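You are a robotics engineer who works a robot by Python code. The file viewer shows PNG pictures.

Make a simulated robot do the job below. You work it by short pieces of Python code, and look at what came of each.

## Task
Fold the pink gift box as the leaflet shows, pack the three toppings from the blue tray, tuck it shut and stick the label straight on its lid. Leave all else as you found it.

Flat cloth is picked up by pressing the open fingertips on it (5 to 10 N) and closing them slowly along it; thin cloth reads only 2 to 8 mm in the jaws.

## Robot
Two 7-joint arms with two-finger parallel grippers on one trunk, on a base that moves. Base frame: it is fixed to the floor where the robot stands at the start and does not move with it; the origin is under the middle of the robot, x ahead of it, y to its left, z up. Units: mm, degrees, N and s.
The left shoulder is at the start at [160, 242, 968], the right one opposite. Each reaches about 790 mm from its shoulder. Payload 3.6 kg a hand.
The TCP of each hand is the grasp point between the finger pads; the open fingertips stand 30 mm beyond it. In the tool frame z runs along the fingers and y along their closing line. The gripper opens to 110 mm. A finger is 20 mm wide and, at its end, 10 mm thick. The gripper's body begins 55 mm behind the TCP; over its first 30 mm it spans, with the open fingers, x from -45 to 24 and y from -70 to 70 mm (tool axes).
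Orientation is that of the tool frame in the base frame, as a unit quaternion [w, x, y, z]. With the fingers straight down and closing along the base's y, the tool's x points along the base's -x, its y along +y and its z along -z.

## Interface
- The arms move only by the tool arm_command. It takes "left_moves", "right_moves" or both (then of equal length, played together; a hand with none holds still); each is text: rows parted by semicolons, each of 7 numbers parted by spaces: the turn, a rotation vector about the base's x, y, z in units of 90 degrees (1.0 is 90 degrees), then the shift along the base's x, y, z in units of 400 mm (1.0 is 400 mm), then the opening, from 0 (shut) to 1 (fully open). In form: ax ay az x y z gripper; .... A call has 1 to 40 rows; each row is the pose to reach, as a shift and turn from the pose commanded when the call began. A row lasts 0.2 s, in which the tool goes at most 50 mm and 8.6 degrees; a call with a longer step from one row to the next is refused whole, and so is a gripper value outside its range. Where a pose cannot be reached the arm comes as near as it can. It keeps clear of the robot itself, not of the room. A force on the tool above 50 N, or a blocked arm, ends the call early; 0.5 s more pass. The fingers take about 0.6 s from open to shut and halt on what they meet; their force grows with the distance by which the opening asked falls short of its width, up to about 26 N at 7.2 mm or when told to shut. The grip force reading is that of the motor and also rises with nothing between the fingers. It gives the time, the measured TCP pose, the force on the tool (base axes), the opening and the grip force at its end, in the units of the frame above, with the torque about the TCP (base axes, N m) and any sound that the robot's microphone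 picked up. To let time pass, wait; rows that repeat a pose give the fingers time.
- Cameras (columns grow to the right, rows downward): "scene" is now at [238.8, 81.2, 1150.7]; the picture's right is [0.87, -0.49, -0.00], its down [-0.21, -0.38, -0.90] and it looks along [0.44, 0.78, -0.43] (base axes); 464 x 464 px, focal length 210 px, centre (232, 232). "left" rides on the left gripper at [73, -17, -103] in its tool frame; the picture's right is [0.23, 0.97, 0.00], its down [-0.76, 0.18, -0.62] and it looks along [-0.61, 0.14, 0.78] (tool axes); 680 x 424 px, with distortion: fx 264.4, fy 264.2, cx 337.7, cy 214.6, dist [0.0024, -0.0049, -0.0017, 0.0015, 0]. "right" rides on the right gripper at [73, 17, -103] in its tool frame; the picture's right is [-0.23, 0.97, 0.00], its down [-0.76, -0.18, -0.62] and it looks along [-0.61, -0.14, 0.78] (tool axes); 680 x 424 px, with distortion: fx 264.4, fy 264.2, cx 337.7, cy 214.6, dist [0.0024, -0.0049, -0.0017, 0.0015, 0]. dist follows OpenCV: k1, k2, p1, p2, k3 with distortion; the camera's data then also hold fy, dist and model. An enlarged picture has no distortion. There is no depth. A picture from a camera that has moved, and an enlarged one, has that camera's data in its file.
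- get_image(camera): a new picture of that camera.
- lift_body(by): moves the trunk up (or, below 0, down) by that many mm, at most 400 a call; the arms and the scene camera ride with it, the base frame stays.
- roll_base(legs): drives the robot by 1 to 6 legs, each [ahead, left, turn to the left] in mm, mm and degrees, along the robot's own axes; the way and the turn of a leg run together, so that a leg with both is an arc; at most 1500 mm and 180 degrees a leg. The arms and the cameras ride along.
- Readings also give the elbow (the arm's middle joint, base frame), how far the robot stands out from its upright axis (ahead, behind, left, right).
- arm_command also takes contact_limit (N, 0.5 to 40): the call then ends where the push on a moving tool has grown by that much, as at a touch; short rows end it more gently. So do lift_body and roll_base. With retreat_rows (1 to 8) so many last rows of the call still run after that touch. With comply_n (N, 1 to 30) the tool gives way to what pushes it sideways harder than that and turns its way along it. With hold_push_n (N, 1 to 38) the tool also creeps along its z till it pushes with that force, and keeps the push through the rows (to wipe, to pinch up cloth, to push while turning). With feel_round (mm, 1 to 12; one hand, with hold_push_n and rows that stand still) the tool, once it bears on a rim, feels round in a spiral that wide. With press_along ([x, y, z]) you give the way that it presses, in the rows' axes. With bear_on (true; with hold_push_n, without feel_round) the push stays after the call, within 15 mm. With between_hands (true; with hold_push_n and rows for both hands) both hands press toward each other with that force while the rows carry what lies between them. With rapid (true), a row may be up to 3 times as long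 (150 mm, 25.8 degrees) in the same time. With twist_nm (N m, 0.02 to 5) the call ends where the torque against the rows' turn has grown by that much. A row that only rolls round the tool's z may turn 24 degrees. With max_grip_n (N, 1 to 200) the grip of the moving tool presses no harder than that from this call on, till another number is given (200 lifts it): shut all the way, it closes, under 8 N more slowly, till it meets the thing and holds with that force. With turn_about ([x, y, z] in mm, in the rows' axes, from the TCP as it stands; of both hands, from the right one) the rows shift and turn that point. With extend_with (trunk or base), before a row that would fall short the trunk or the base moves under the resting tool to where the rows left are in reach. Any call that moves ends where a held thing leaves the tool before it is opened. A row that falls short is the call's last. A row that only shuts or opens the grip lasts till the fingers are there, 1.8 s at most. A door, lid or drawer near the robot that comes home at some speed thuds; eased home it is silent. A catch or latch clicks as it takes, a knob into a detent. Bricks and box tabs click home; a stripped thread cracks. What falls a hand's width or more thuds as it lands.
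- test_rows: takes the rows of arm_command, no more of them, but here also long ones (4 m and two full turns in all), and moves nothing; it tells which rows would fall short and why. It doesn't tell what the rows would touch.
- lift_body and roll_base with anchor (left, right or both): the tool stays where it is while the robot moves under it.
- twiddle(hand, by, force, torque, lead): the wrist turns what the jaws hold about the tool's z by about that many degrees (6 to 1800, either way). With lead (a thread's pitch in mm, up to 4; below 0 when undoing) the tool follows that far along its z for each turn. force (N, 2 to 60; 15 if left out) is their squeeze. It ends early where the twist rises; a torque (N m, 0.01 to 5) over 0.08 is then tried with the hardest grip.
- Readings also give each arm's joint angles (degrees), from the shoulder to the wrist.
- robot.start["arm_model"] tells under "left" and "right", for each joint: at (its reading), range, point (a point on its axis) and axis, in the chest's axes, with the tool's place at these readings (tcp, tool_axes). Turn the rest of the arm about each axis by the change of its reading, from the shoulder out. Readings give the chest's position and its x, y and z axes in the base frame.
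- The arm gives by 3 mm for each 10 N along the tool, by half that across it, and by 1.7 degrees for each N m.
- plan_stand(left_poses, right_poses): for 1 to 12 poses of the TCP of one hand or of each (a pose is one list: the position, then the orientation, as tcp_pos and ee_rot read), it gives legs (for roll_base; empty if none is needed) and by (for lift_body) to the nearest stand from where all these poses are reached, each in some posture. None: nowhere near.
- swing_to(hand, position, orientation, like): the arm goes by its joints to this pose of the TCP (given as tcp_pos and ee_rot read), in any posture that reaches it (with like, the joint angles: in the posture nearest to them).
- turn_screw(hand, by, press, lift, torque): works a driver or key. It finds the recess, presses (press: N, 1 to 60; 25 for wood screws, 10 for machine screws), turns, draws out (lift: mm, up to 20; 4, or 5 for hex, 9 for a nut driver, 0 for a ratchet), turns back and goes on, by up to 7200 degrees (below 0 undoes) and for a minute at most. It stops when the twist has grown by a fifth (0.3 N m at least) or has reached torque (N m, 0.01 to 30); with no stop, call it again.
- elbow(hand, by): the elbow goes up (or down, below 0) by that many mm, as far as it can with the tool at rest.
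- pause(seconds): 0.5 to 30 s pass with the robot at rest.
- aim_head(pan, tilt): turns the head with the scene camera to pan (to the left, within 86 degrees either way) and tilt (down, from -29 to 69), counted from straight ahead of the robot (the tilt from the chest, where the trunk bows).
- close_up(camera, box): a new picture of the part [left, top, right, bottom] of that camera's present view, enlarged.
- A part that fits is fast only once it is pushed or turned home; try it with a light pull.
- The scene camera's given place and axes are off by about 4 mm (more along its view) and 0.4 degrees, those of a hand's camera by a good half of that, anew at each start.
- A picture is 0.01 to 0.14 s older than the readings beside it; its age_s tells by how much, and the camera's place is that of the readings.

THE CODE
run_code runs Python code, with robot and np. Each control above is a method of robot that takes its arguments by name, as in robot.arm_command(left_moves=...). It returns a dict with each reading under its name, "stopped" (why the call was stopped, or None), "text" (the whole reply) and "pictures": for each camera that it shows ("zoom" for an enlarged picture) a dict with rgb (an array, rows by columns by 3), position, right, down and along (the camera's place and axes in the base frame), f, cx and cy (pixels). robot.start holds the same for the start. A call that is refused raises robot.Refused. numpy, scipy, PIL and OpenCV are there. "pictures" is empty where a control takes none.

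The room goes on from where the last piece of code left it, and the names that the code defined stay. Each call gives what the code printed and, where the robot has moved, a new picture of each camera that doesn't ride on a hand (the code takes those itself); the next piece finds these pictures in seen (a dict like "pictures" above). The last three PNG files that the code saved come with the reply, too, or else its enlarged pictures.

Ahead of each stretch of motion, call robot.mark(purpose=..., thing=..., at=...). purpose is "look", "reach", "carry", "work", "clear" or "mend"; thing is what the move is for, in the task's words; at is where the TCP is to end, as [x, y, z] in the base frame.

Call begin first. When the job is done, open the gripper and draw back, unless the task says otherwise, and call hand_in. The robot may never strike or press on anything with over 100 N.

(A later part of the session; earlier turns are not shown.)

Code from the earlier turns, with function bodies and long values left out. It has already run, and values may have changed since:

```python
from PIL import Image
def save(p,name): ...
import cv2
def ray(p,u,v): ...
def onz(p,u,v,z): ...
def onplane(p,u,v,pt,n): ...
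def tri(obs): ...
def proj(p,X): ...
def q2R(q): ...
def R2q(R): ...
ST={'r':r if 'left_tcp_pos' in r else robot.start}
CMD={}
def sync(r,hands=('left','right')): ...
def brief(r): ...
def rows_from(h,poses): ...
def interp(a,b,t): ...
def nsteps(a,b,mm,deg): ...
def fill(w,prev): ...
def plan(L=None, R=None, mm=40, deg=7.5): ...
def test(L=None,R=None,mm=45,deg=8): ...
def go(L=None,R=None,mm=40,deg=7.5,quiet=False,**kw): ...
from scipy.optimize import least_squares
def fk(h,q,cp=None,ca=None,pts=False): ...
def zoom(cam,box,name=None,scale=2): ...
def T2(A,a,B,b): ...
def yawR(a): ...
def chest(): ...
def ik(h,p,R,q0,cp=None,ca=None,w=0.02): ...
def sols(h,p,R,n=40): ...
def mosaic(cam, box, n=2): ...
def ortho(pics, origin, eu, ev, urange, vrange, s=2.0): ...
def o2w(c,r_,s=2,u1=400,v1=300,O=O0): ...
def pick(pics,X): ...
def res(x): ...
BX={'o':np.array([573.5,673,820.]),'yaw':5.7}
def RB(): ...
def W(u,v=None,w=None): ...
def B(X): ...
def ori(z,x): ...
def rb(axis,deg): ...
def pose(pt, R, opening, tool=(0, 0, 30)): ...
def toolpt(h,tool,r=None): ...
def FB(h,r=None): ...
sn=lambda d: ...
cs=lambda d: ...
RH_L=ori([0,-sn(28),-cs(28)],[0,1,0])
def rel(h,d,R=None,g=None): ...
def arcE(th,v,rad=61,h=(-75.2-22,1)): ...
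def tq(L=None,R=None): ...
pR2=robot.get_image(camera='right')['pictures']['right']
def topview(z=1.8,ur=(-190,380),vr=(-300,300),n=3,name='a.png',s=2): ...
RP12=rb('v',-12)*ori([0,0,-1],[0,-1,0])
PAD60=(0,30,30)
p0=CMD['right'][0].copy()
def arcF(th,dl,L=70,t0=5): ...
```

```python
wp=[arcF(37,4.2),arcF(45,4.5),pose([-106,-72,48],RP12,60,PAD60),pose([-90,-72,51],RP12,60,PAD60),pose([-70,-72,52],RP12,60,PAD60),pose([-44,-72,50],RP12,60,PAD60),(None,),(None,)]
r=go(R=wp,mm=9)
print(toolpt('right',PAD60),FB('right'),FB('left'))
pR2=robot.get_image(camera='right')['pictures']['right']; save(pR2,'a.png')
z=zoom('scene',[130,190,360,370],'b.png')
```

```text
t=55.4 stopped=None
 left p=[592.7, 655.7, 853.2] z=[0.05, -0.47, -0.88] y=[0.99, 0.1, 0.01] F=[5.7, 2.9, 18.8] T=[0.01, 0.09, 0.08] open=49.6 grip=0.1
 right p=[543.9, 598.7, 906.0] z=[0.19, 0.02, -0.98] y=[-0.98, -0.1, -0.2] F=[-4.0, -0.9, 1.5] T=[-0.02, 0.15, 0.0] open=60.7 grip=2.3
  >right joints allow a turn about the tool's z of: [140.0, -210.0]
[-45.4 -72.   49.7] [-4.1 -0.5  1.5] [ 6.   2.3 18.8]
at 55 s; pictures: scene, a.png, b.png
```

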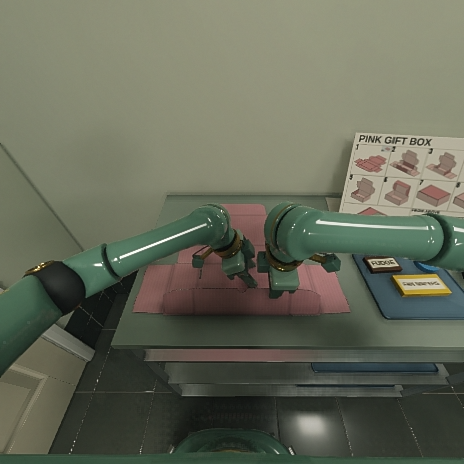

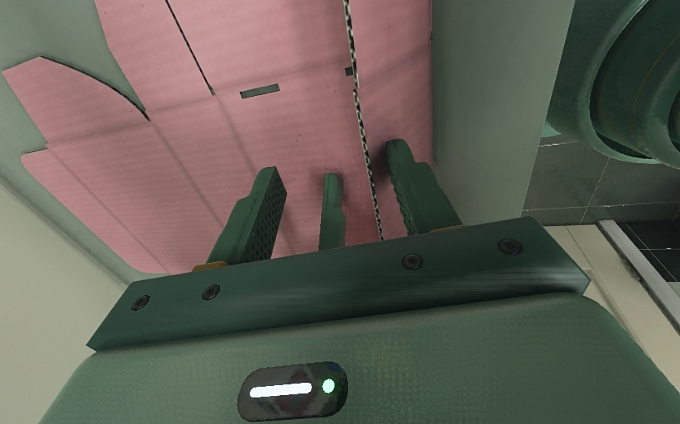

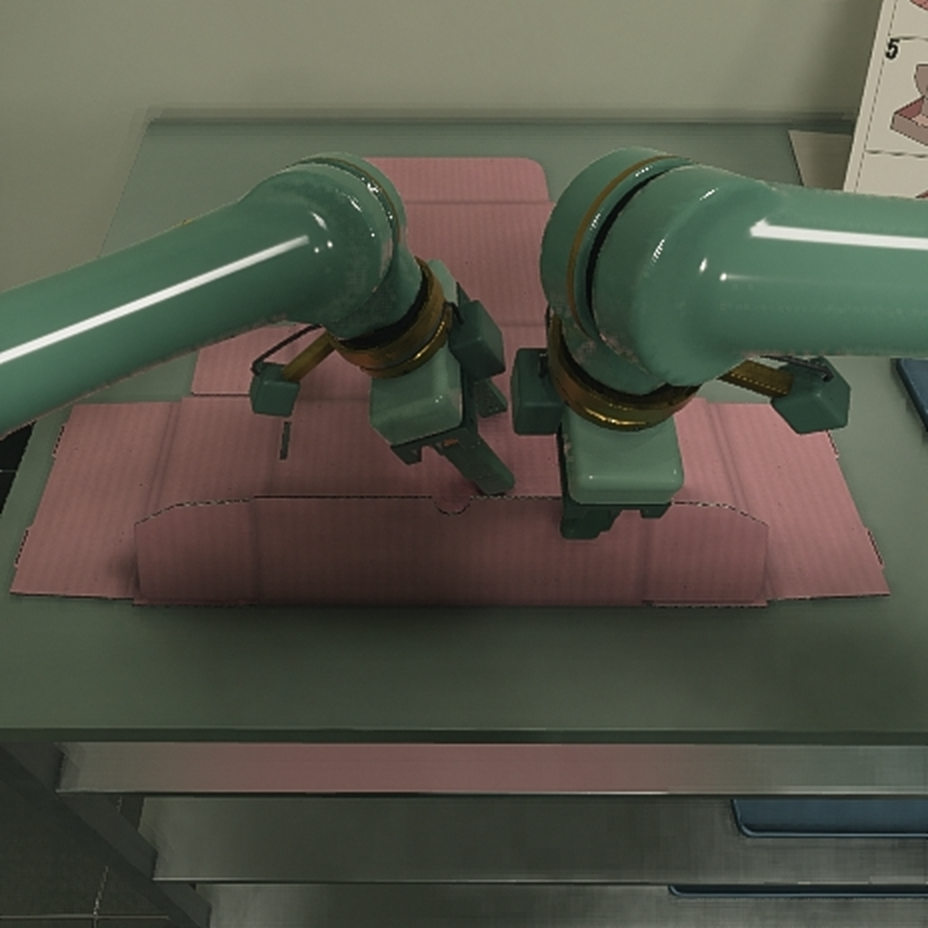

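```python
robot.mark(purpose='clear',thing='front wall of the box',at=pose([-84,-72,54],RP12,60,PAD60)[0].tolist())
r=go(R=[pose([-84,-72,55],RP12,60,PAD60),(None,),(None,)],mm=12)
print(toolpt('right',PAD60),FB('right'),FB('left'))
pR2=robot.get_image(camera='right')['pictures']['right']; save(pR2,'a.png')
Zs=zoom('scene',[130,190,360,370],'b.png')
```

```text
t=56.7 stopped=None
 left p=[592.7, 655.7, 853.2] z=[0.05, -0.47, -0.88] y=[1.0, 0.1, 0.0] F=[5.4, 3.8, 21.1] T=[-0.06, 0.07, 0.06] open=49.6 grip=0.0
 right p=[505.9, 593.7, 911.5] z=[0.21, 0.02, -0.98] y=[-0.97, -0.1, -0.21] F=[0.2, 0.8, -0.3] T=[0.06, 0.0, -0.03] open=60.0 grip=0.7
  >right joints allow a turn about the tool's z of: [130.0, -230.0]
[-83.2 -73.2  54.9] [ 0.3  0.8 -0.3] [ 5.8  3.2 21.1]
at 57 s; pictures: scene, a.png, b.png
```

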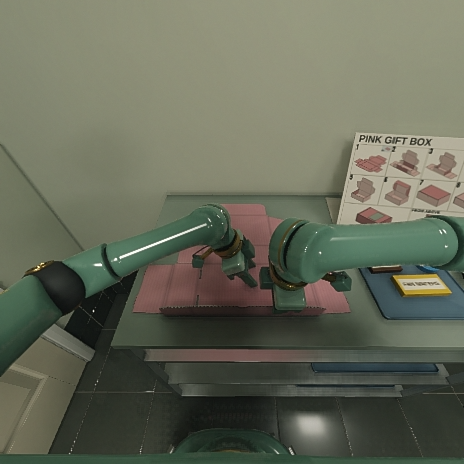

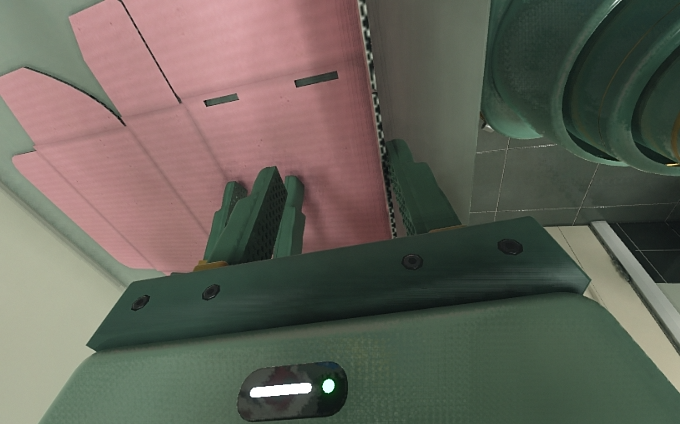

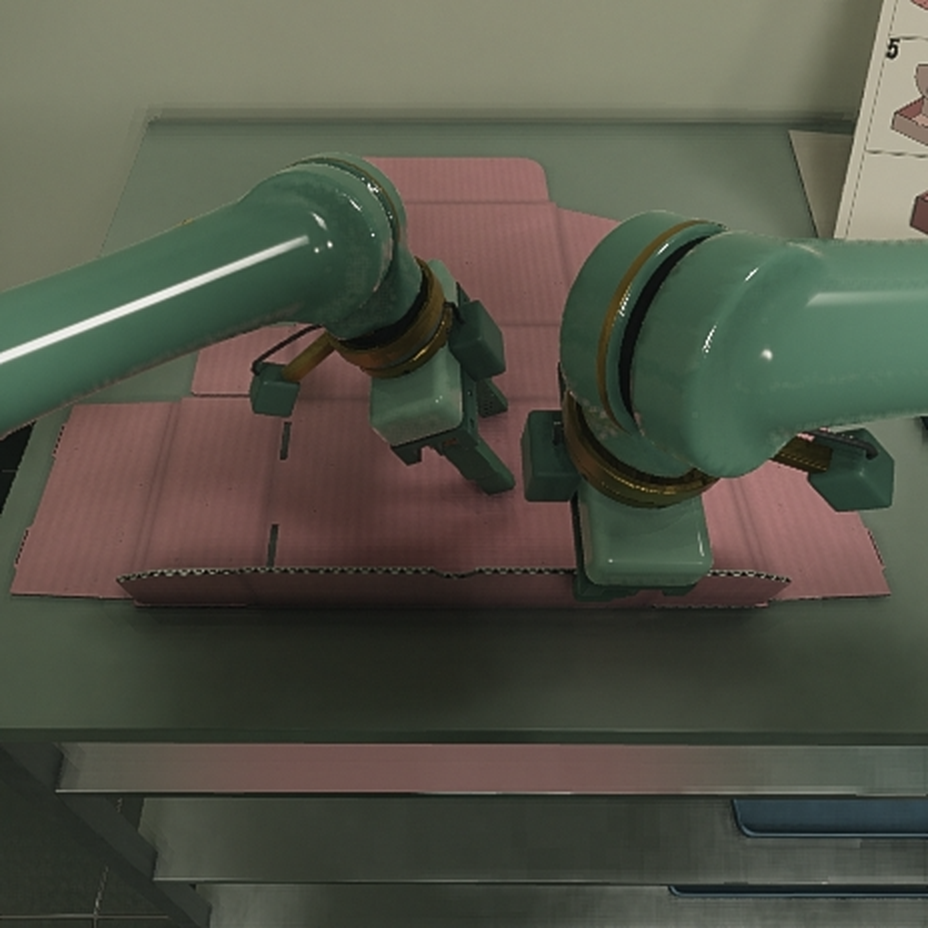

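```python
def wall_angle(p,hinge_px,top_px,L,axis='v',z=1.0):
    H=B(onz(p,*hinge_px,W(0,0,z)[2])); o,d=ray(p,*top_px); o=B(o); d=RB().inv().apply(d)
    k=0 if axis=='v' else 1
    a=np.array([o[k]-H[k],o[2]-H[2]]);b=np.array([d[k],d[2]])
    ts=np.roots([b@b,2*a@b,a@a-L*L]); 
    return H,[(round(float(np.degrees(np.arctan2(*(a+t.real*b)[::-1]))),1),o+t.real*d) for t in ts]
print(wall_angle(Zs,(150,302.5),(150,284.7),70))
Zc_=zoom('scene',[150,290,210,335],'b.png')
ZR2=zoom('right',[330,80,450,200],'a.png',1.5)
```

```text
(array([-67.5,  89.7,   1. ]), [(-48.1, array([-20.8,  98.9, -51.1])), (99.3, array([-78.8,  82.3,  70.1]))])
at 57 s; pictures: b.png, a.png
```

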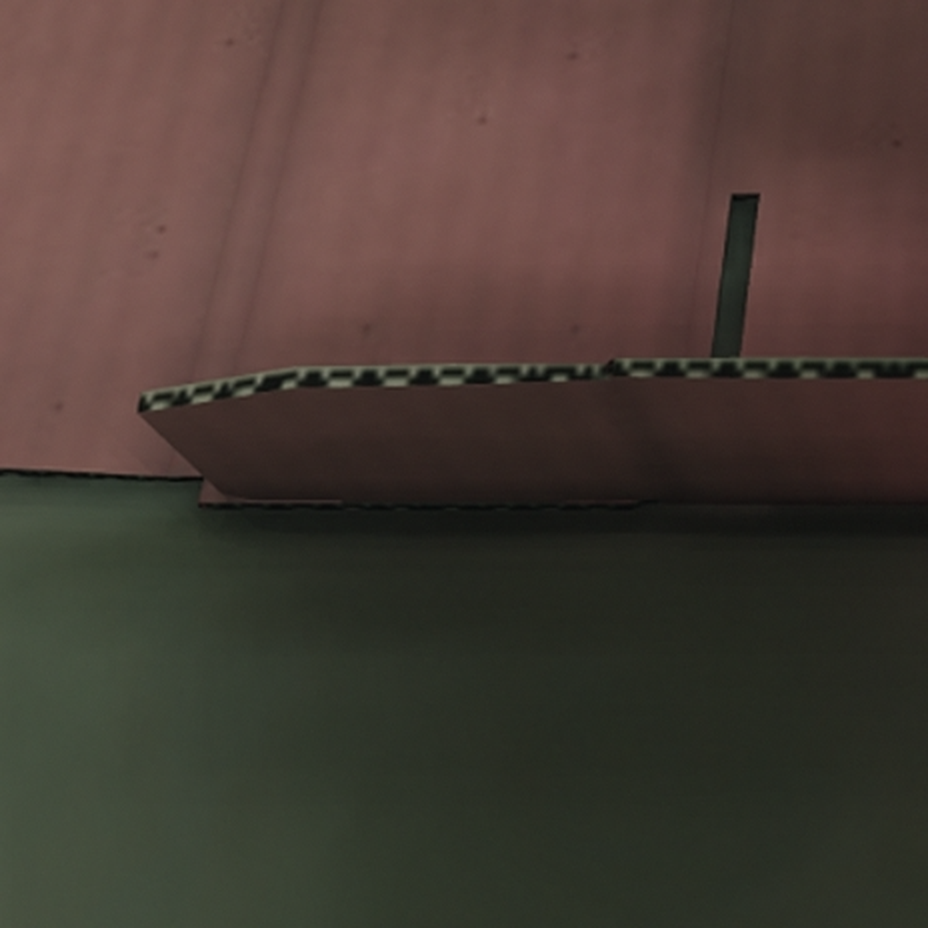

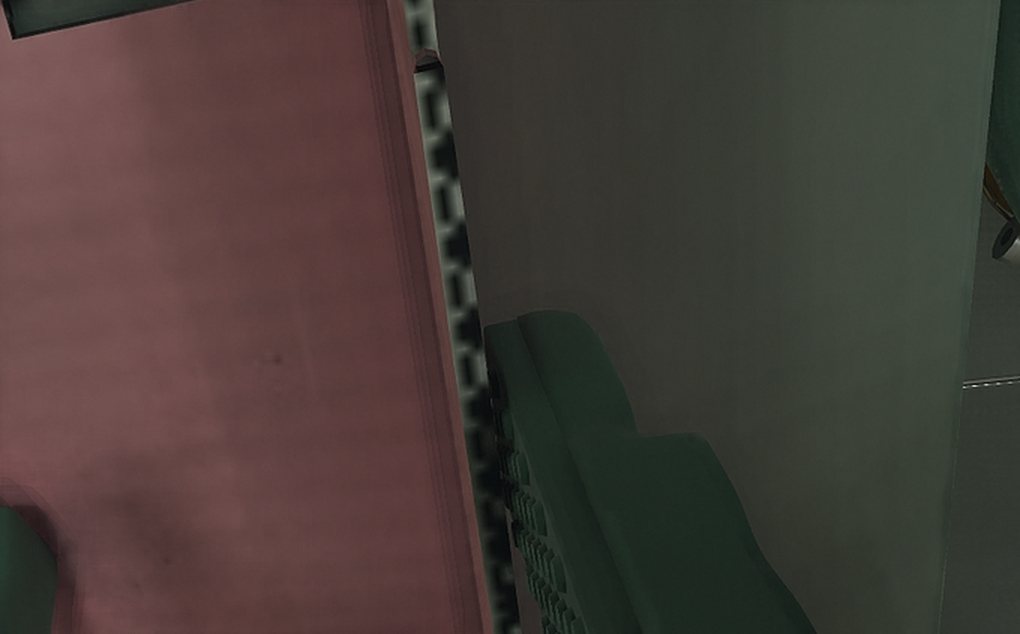

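```python
robot.mark(purpose='work',thing='front wall of the box (overbend)',at=pose([-31,-72,39],RP12,60,PAD60)[0].tolist())
r=go(R=[pose([-60,-72,53],RP12,60,PAD60),pose([-44,-72,48],RP12,60,PAD60),pose([-30,-72,39],RP12,60,PAD60),(None,),(None,)],mm=12,quiet=True)
print(toolpt('right',PAD60),FB('right'),FB('left'))
Zs=zoom('scene',[130,190,360,370],'a.png')
robot.mark(purpose='clear',thing='front wall of the box',at=pose([-80,-90,95],RP12,60,PAD60)[0].tolist())
r=go(R=[pose([-50,-72,50],RP12,60,PAD60),pose([-80,-75,62],RP12,60,PAD60),pose([-82,-90,95],RP12,60,PAD60)],mm=20)
Zs=zoom('scene',[130,190,360,370],'b.png')
```

```text
[-33.1 -72.4  39.3] [-7.9  0.3  2.6] [ 7.3  1.6 18.9]
t=60.2 stopped=None
 left p=[592.7, 655.6, 853.2] z=[0.05, -0.47, -0.88] y=[0.99, 0.1, 0.0] F=[4.6, 4.0, 19.5] T=[-0.05, 0.02, 0.04] open=49.6 grip=0.1
 right p=[507.4, 578.7, 953.6] z=[0.21, 0.02, -0.98] y=[-0.97, -0.1, -0.21] F=[0.1, -0.3, 0.4] T=[0.02, 0.01, -0.01] open=59.9 grip=0.0
  >right joints allow a turn about the tool's z of: [140.0, -240.0]
at 60 s; pictures: scene, a.png, b.png
```

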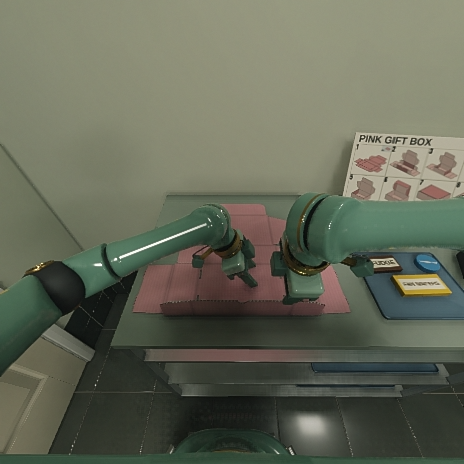

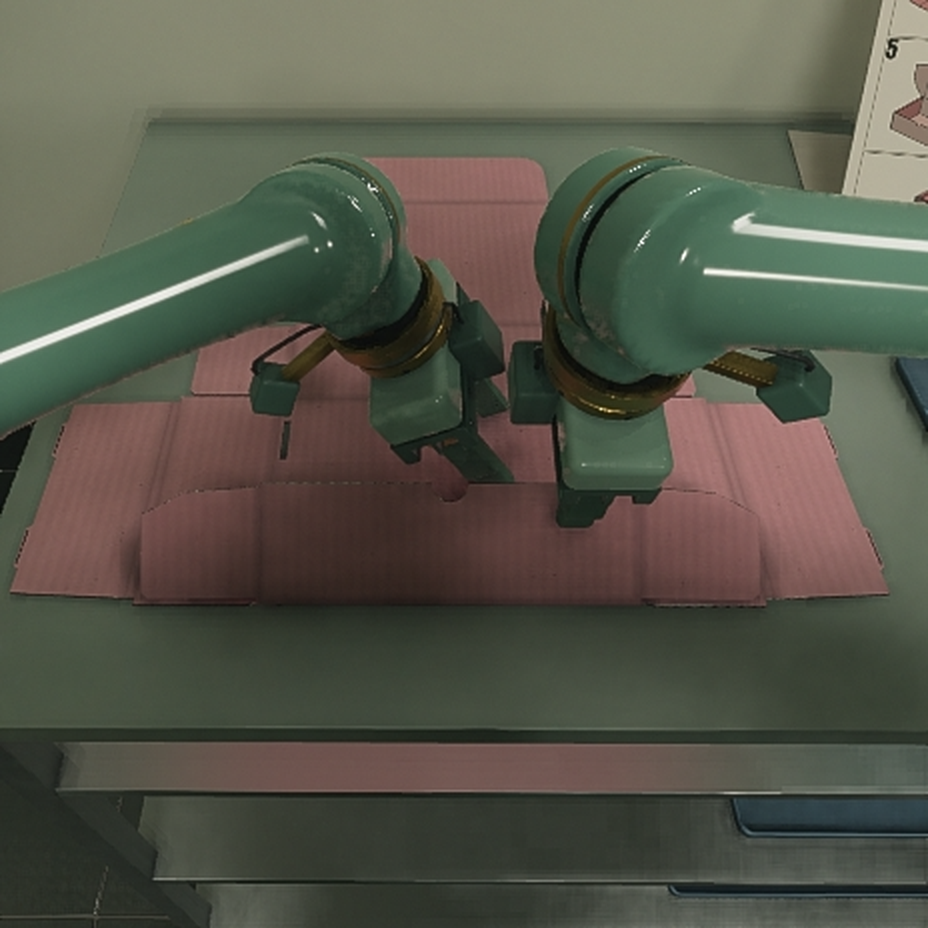

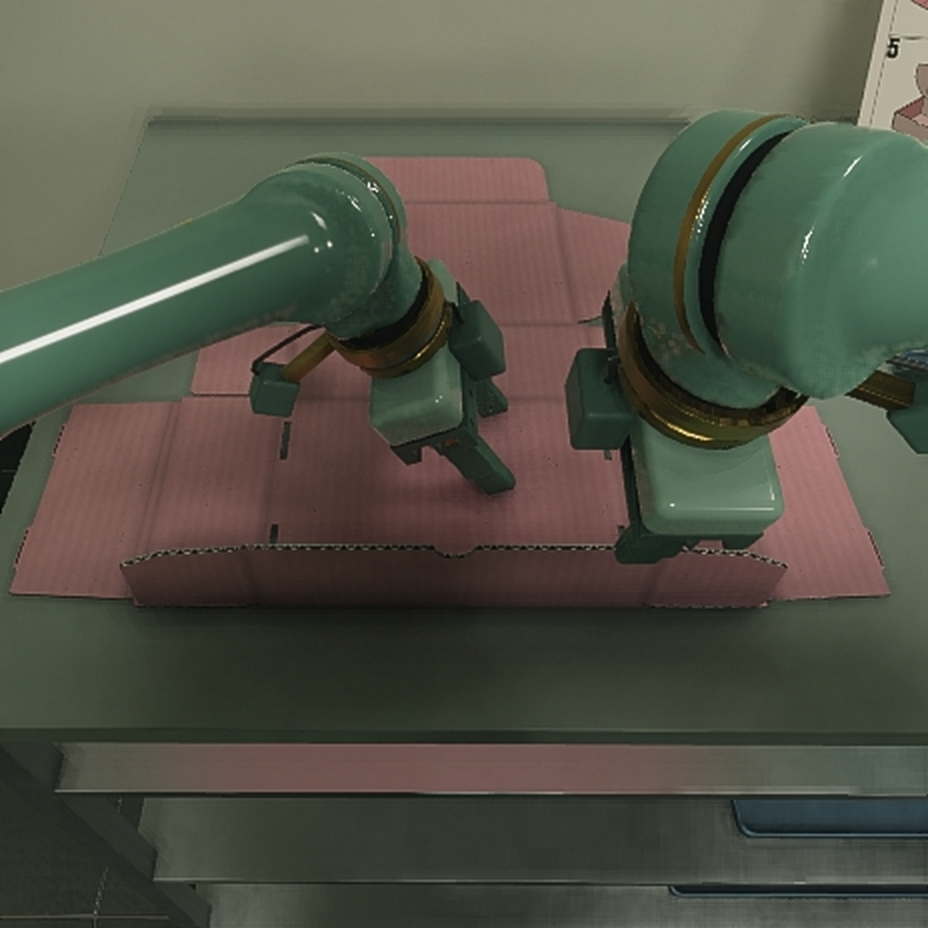

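```python
print('rest',wall_angle(Zs,(150,302.5),(150,273.5),70))
print('bent',wall_angle(Zs,(150,302.5),(150,241.2),70))
S5,im=topview(z=3,ur=(-100,380))
print(ST['r']['chest position'],B(ST['r']['chest position']))
```

```text
rest (array([-67.6,  89.7,   1. ]), [(-35.6, array([-10.7,  98.8, -39.8])), (89.5, array([-67. ,  83.2,  71. ]))])
bent (array([-67.6,  89.7,   1. ]), [(24.3, array([-3.8, 93. , 29.8])), (37.6, array([-12.2,  90.9,  43.7]))])
[167.3, 656.7, 1156.0] [-390.8   23.1  335. ]
at 60 s; pictures: a.png
```

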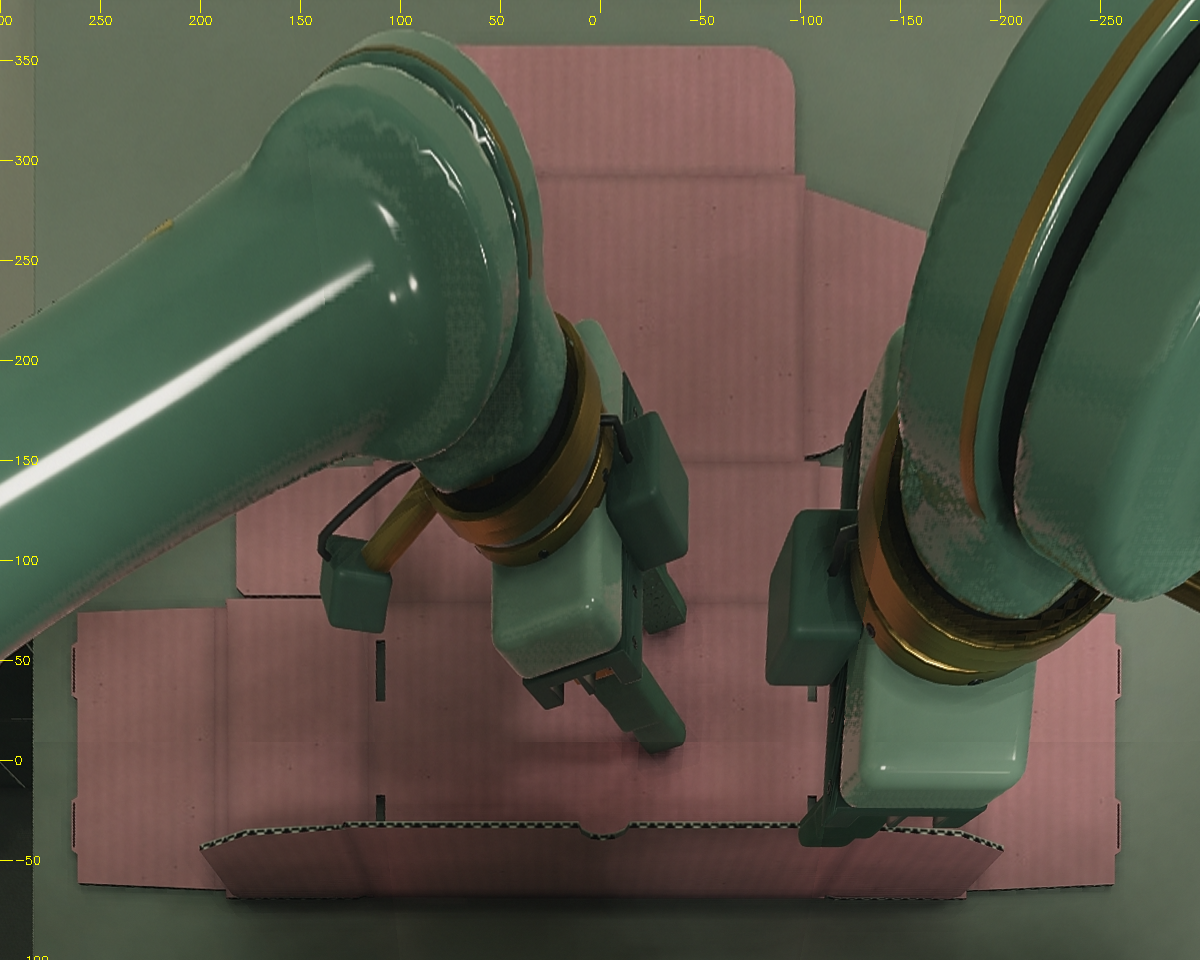

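```python
BX['o']=W(1.2,0,0)
sync(ST['r'])
RQ=lambda lean: rb('v',-lean)*ori([0,0,-1],[0,-1,0])
FARC=(-10,-30,30)   # inner corner of the far pad at 60 mm opening
HL=(10,0,30)
Lw=[pose([25,-30,14],RH_L,60,HL),pose([2,-55,14],RH_L,90,HL),pose([2,-55,7],RH_L,90,HL)]
Rw=[pose([20,-125,100],RQ(8),60,FARC),pose([135,-130,55],RQ(-4),60,FARC),pose([145,-130,14],RQ(-4),60,FARC)]
print(tq(L=Lw,R=Rw))
def arcB(th,dl,r0=67.5,v=-129,uh=73.8): 
    lean=-4 if th<=35 else -4+(th-35)*44/50
    return pose([uh+(r0-dl)*cs(th),v+min(1.5,th*0.15),0.5+(r0-dl)*sn(th)],RQ(lean),60,FARC)
print(tq(L=Lw+[(None,)]*7,R=Rw+[arcB(t,5) for t in (0,15,30,45,60,72,85)]))
robot.mark(purpose='reach',thing='back wall of the box',at=Rw[-1][0].tolist())
r=go(L=Lw,R=Rw,mm=[35,35,20])
print(toolpt('left',HL),toolpt('right',FARC))
pR2=robot.get_image(camera='right')['pictures']['right']; save(pR2,'a.png')
ZR2=zoom('right',[190,110,350,230],'b.png',1.5)
```

```text
every row is in reach
every row is in reach
  !! left is 6.2 off its aim
t=62.5 stopped=None
 left p=[564.3, 622.1, 853.6] z=[0.05, -0.46, -0.88] y=[1.0, 0.1, 0.0] F=[1.5, 1.1, 6.4] T=[-0.03, -0.05, -0.04] open=89.6 grip=0.0
 right p=[691.4, 543.6, 865.1] z=[-0.07, -0.01, -1.0] y=[-0.99, -0.1, 0.07] F=[0.6, -0.3, -0.4] T=[0.01, 0.03, 0.02] open=59.9 grip=0.0
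  >left joints allow a turn about the tool's z of: [180.0, -160.0]
  >right joints allow a turn about the tool's z of: [190.0, -170.0]
[ -0.4 -55.9   1.4] [ 145.9 -131.5   12. ]
at 62 s; pictures: scene, a.png, b.png
```

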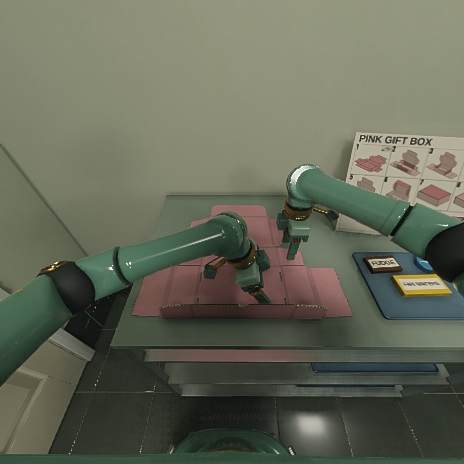

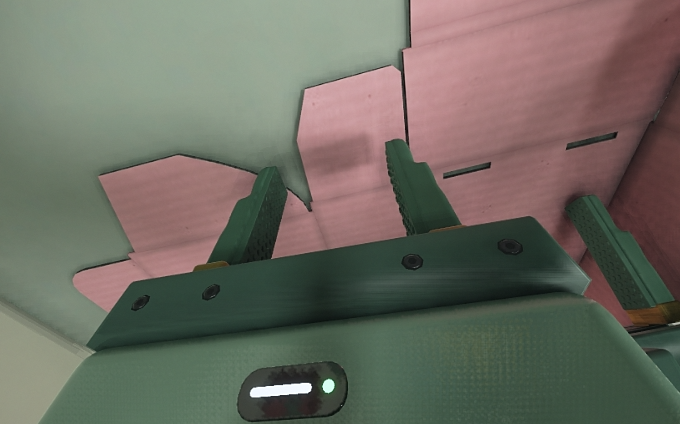

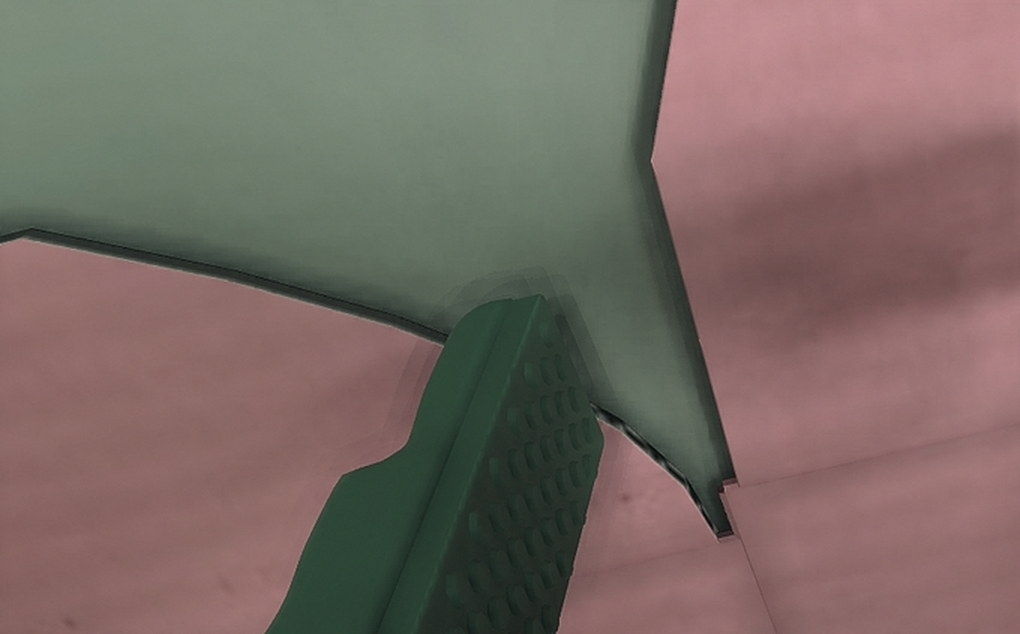

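```python
def sync(r,hands=('left','right')):
    for h in hands:
        R=q2R(r[h+'_ee_rot']); F=np.array(r[h+'_force'],float); p=np.array(r[h+'_tcp_pos'],float)
        if np.linalg.norm(F)>2.5:
            f=R.inv().apply(F); p=p-R.apply(f*np.array([.15,.15,.3]))
        CMD[h]=[p,R,CMD[h][2] if h in CMD else 1.0]
def hold(h,n):
    kw={'L' if h=='left' else 'R':[(None,)]*5}
    r=go(**kw,hold_push_n=n,press_along=[0,0,-1],bear_on=True,quiet=True); print('hold',h,r['stopped'],toolpt(h,HL),FB(h)); return r
robot.mark(purpose='work',thing='pink gift box (hold the base down)',at=ST['r']['left_tcp_pos'])
r=hold('left',30)
pR2=robot.get_image(camera='right')['pictures']['right']
ZR2=zoom('right',[190,110,350,230],'b.png',1.5)
Tp=np.array(r['right_tcp_pos']);TR=q2R(r['right_ee_rot']);op=r['right_opening']/2
print('pad corners predicted',[proj(ZR2,Tp+TR.apply([x,-op,30]))*1.5 for x in (10,-10)])
for n,uv in dict(earcorner=(651,161),earroot=(735,482),walltop=(722,487),notch=(725,540),dust1=(685,487),dust2=(595,410),dust3=(445,345)).items(): print(n,B(onz(ZR2,uv[0]/1.5,uv[1]/1.5,W(0,0,3)[2])))
S5,im=topview(z=3,ur=(-100,380))
```

```text
!! left is 8.0 off its aim
hold left None [ -0.5 -55.9   1. ] [-0.2  2.6 28.1]
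pad corners predicted [array([572.4, 314.3]), array([633.6, 464.1])]
earcorner [ 134.2 -161.2    3. ]
earroot [ 137.3 -118.4    3. ]
walltop [ 139.1 -118.1    3. ]
notch [ 141.2 -109.9    3. ]
dust1 [ 143.6 -119.4    3. ]
dust2 [ 150.6 -133.1    3. ]
dust3 [ 164.3 -146.1    3. ]
at 64 s; pictures: scene, b.png, a.png
```

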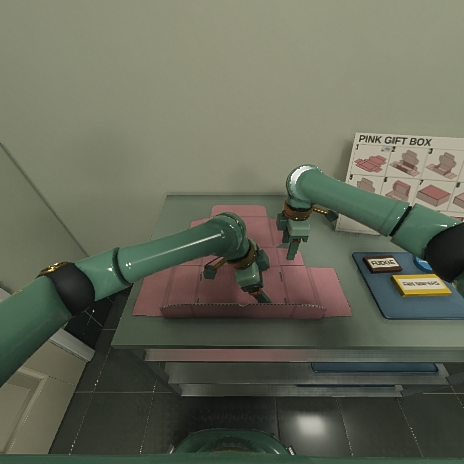

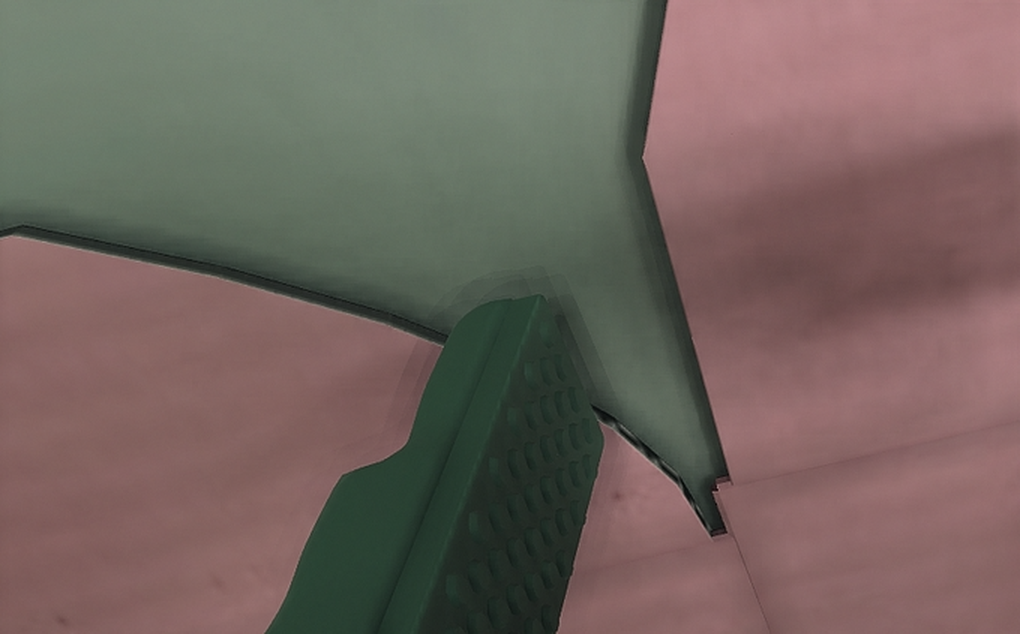

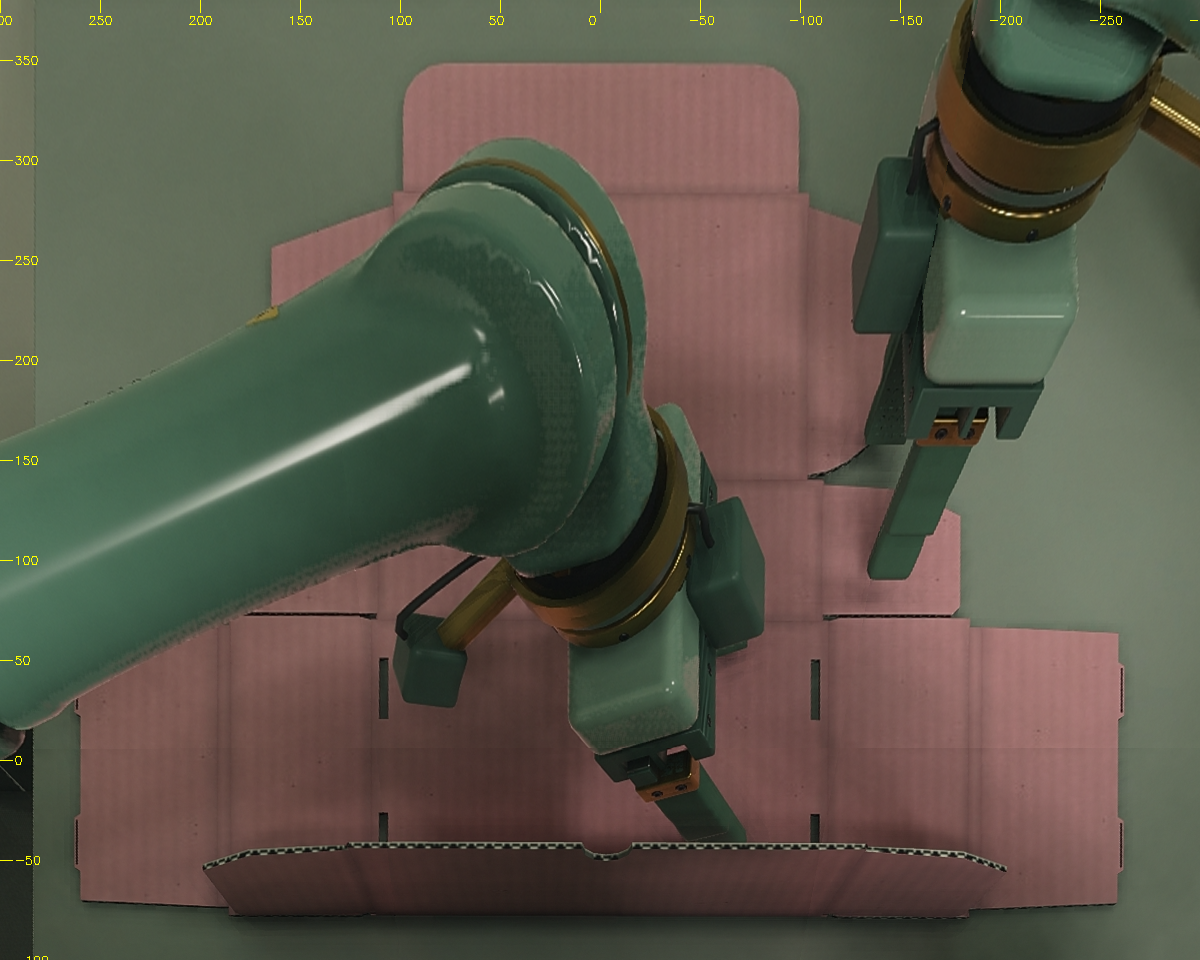

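```python
CR=zoom('right',[250,110,430,222],'a.png',1.5)
CL=zoom('left',[230,115,450,252],'b.png',1.5)
CS=zoom('scene',[270,225,315,270],'c.png',2)
rC=ST['r']
def tp(h,t,r=None):
    r=r or ST['r']; return np.array(r[h+'_tcp_pos'])+q2R(r[h+'_ee_rot']).apply(t)
for h,Z in(('right',CR),('left',CL)):
    op=rC[h+'_opening']/2
    print(h,[(x,s_,(proj(Z,tp(h,[x,s_*op,30]))*1.5).round(0).tolist()) for s_ in(-1,1) for x in(10,-10)])
op=rC['right_opening']/2
print([(x,y,(proj(CS,tp('right',[x,y,30]))*2).round(0).tolist()) for y in(-op,op+10) for x in(10,-10)])
```

```text
right [(10, -1, [180.0, 337.0]), (-10, -1, [245.0, 497.0]), (10, 1, [780.0, 210.0]), (-10, 1, [802.0, 389.0])]
left [(10, -1, [121.0, 93.0]), (-10, -1, [114.0, 250.0]), (10, 1, [875.0, 255.0]), (-10, 1, [812.0, 387.0])]
[(10, -29.95, [408.0, 382.0]), (-10, -29.95, [272.0, 382.0]), (10, 39.95, [516.0, 741.0]), (-10, 39.95, [368.0, 741.0])]
at 64 s; pictures: a.png, b.png, c.png
```

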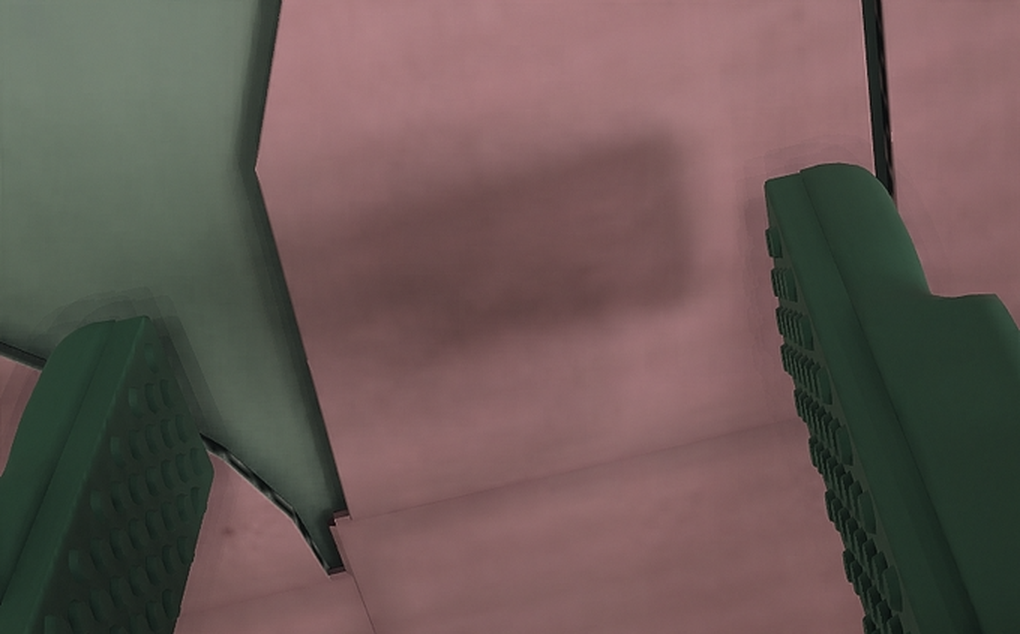

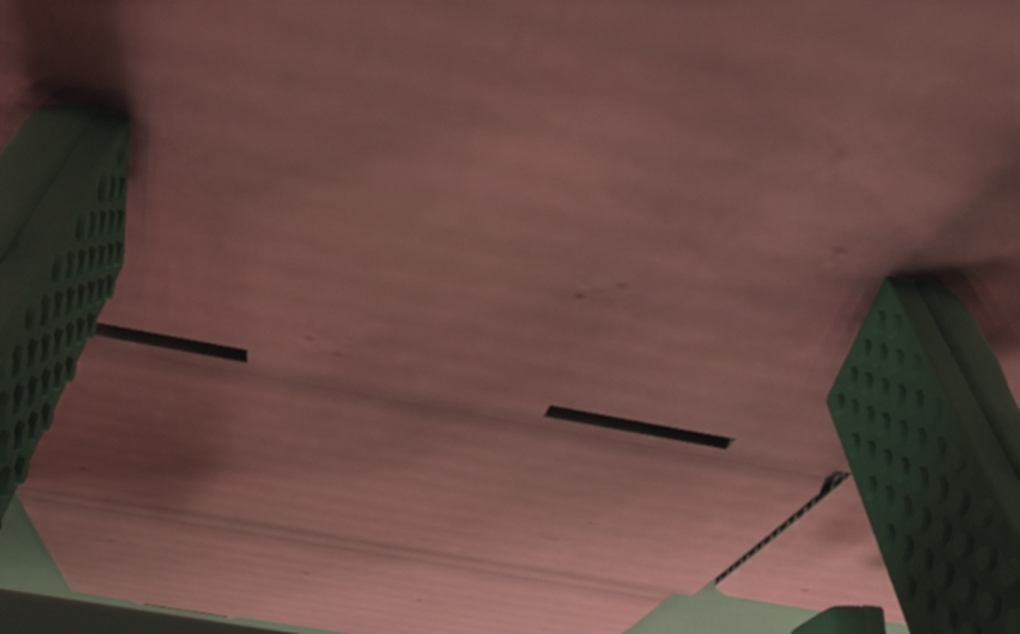

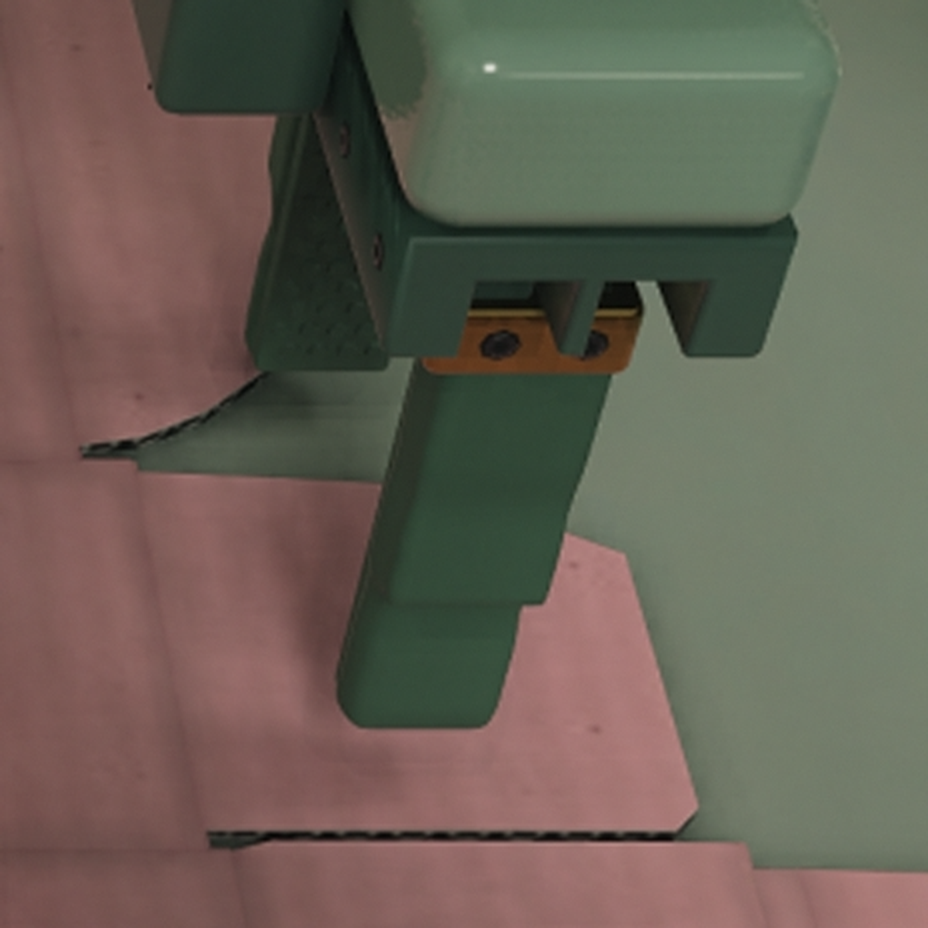

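```python
CAL={}
def corr(p,cam):
    q=dict(p); c=CAL.get(cam,np.zeros(3))
    q['position']=np.array(p['position'])+c[0]*np.array(p['right'])+c[1]*np.array(p['down'])+c[2]*np.array(p['along']); return q
def fitcal(cam,Z,obs,sc,reg=(0.02,0.02,0.5)):
    def f(c):
        CAL[cam]=c; q=corr(Z,cam)
        return np.r_[np.concatenate([proj(q,X)*sc-np.array(uv) for X,uv in obs]),c*np.array(reg)]
    s=least_squares(f,np.zeros(3)); e=f(s.x); print(cam,s.x,e[:-3])
o=rC['right_opening']/2+.5
fitcal('right',CR,[(tp('right',[9.6,-o,29.6],rC),(149,316)),(tp('right',[-9.6,-o,29.6],rC),(214,472)),(tp('right',[9.6,o,29.6],rC),(765,182))],1.5)
o2=rC['left_opening']/2+.5
fitcal('left',CL,[(tp('left',[9.6,-o2,29.6],rC),(130,115)),(tp('left',[-9.6,-o2,29.6],rC),(123,268)),(tp('left',[9.6,o2,29.6],rC),(888,277)),(tp('left',[-9.6,o2,29.6],rC),(827,402))],1.5)
fitcal('scene',CS,[(tp('right',[10,-o,30],rC),(388,369)),(tp('right',[-10,-o,30],rC),(254,369)),(tp('right',[10,o+9.5,30],rC),(493,727)),(tp('right',[-10,o+9.5,30],rC),(345,727))],2,reg=(.02,.02,2))
z3=W(0,0,2.5)[2]
for n,uv in dict(earcorner=(254,170),earroot=(346,512),walltop=(331,517),notch=(333,575),dust1=(292,520),dust2=(204,443),dust3=(40,370)).items(): print('R',n,B(onz(corr(CR,'right'),uv[0]/1.5,uv[1]/1.5,z3)))
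for n,uv in dict(earcorner=(567,532),earroot=(139,471),notch=(82,458),dust2=(265,374),backcrease=(210,849)).items(): print('S',n,B(onz(corr(CS,'scene'),uv[0]/2,uv[1]/2,z3)))
for n,uv in dict(slotF_end=(246,361),slotB0=(545,416),slotB1=(729,449)).items(): print('L',n,B(onz(corr(CL,'left'),uv[0]/1.5,uv[1]/1.5,z3)))
```

```text
right [2.3 2.5 1.7] [-0.4 -1.2  0.7  0.6 -0.2  0.5]
left [-1.4 -2.  -0.7] [-0.1  1.4 -0.1 -2.9  0.3  0.7 -0.1  0.7]
scene [ 2.8  1.7 -0.4] [-0.6 -1.1 -2.1 -1.1  1.1  1.   1.4  1. ]
R earcorner [ 133.7 -157.9    2.5]
R earroot [ 136.7 -115.2    2.5]
R walltop [ 138.6 -115.     2.5]
R notch [ 140.8 -106.7    2.5]
R dust1 [ 143.1 -115.9    2.5]
R dust2 [ 149.5 -128.7    2.5]
R dust3 [ 163.4 -142.3    2.5]
S earcorner [ 124.2 -175.3    2.5]
S earroot [ 135.9 -114.6    2.5]
S notch [ 138.4 -106.6    2.5]
S dust2 [ 155.2 -136.6    2.5]
S backcrease [  67.9 -114.1    2.5]
L slotF_end [ -32.3 -108.9    2.5]
L slotB0 [  14.3 -108.7    2.5]
L slotB1 [  44.5 -108.2    2.5]
at 64 s; pictures: none, as the robot has not moved
```

```python
BX['o']=W(-6,-2.7,0)
sync(ST['r'],['right'])
r=go(R=[pose([144.3,-129.5,7],RQ(-4),60,FARC)],mm=5,quiet=True); print(toolpt('right',FARC))
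r=go(R=[pose([144.3,-129.5,-2.5],RQ(-4),60,FARC)],mm=1.6,contact_limit=2,quiet=True)
print(r['stopped'],toolpt('right',FARC),toolpt('right',(0,30,30)),FB('right'))
ZR2=zoom('right',[250,110,430,222],'a.png',1.5)
```

```text
[ 146.  -130.6    6.2]
stopped in row 6 (right hand): the force on the tool changed by as much as was asked; the commanded pose now lies on the row's line, as far along as the tool got [ 145.4 -130.1    0.2] [  85.5 -139.8    4.4] [ 0.5 -0.8 -0.1]
at 67 s; pictures: scene, a.png
```

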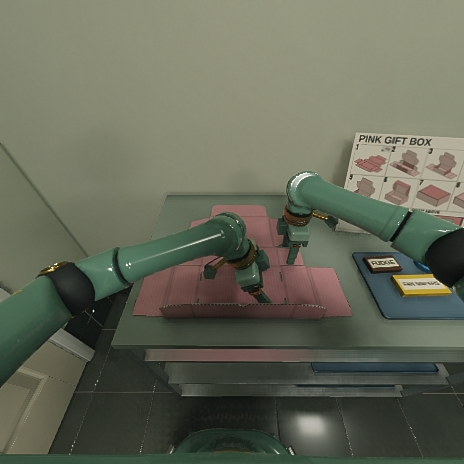

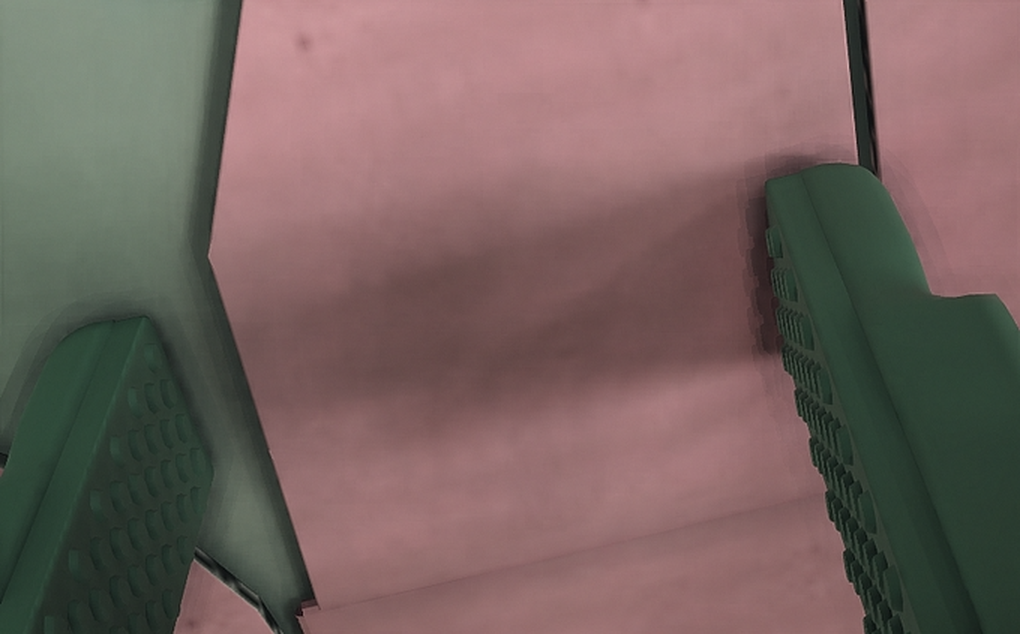

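```python
robot.mark(purpose='work',thing='back wall of the box (fold up)',at=arcB(85,5)[0].tolist())
r=go(R=[rel('right',[-10,0.5,0])],mm=1.5,contact_limit=4,quiet=True)
print(r['stopped'],toolpt('right',FARC),toolpt('right',(0,30,30)),FB('right'),FB('left'))
ZR2=zoom('right',[250,110,430,222],'a.png',1.5)
```

```text
stopped in row 7 (right hand): the force on the tool changed by as much as was asked; the commanded pose now lies on the row's line, as far along as the tool got [ 138.7 -130.2   -0.1] [  78.8 -139.8    4. ] [2.8 0.7 0.1] [ 0.8  3.3 29.9]
at 69 s; pictures: scene, a.png
```

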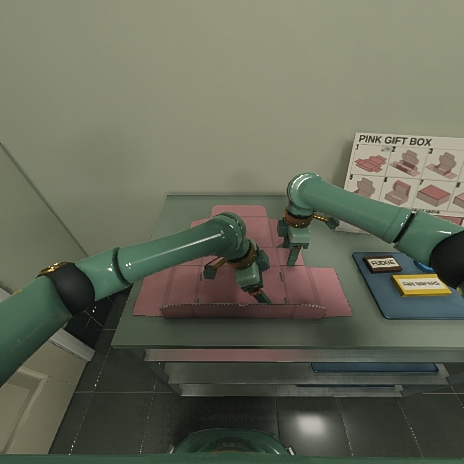

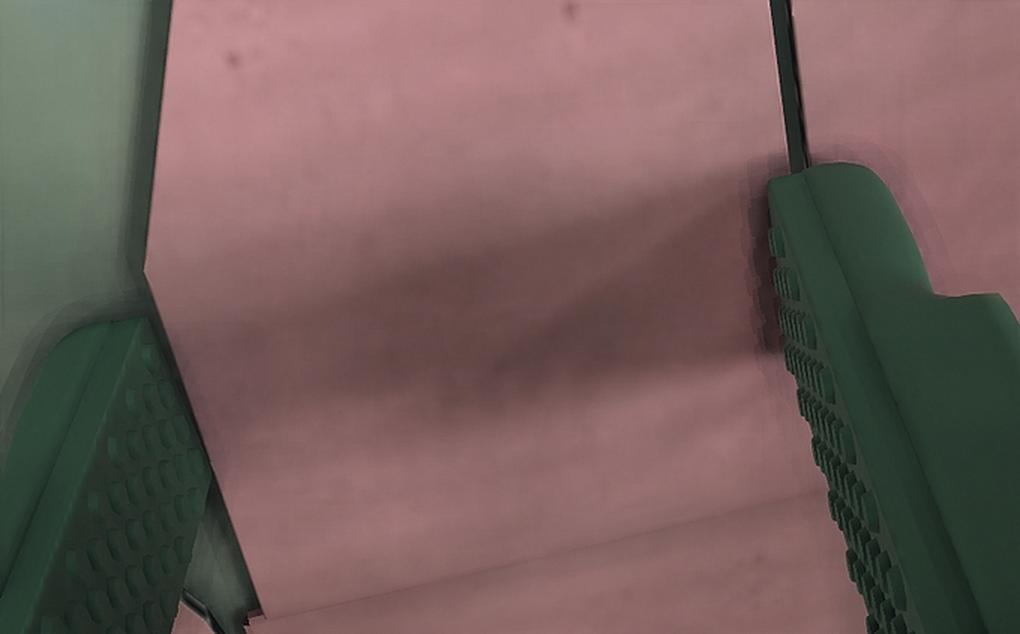

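```python
def arcB(th,dl,r0=67.5,v=-130,uh=72.0): 
    lean=-4 if th<=35 else -4+(th-35)*44/50
    return pose([uh+(r0-dl)*cs(th),v+min(1.5,th*0.15),-0.1+(r0-dl)*sn(th)],RQ(lean),60,FARC)
r=go(R=[arcB(0,3.5),arcB(0,5),(None,)],quiet=True); print(toolpt('right',FARC),FB('right'),FB('left'))
if FB('right')[0]>7.5:
    r=go(R=[arcB(t,5+min(t,30)/30) for t in (2,5,9,14,20,26,32,38,45)],mm=12)
    print(toolpt('right',FARC),FB('right'),FB('left'))
ZR2=zoom('right',[180,80,430,236],'a.png',1.5)
```

```text
[ 137.6 -130.     1.4] [10.9 -2.2 -0.3] [-1.6  4.1 31.4]
t=71.8 stopped=None
 left p=[563.9, 622.3, 853.2] z=[0.04, -0.47, -0.88] y=[1.0, 0.09, -0.0] F=[0.5, 2.4, 30.9] T=[-0.1, 0.19, -0.03] open=89.6 grip=0.1
 right p=[650.7, 539.3, 891.5] z=[0.08, 0.01, -1.0] y=[-0.99, -0.1, -0.08] F=[-0.6, -0.3, 1.2] T=[0.01, 0.03, -0.01] open=59.5 grip=0.0
  >right joints allow a turn about the tool's z of: [170.0, -180.0]
[ 115.7 -128.8   43.1] [-0.6 -0.2  1.2] [ 0.7  2.3 30.9]
at 72 s; pictures: scene, a.png
```

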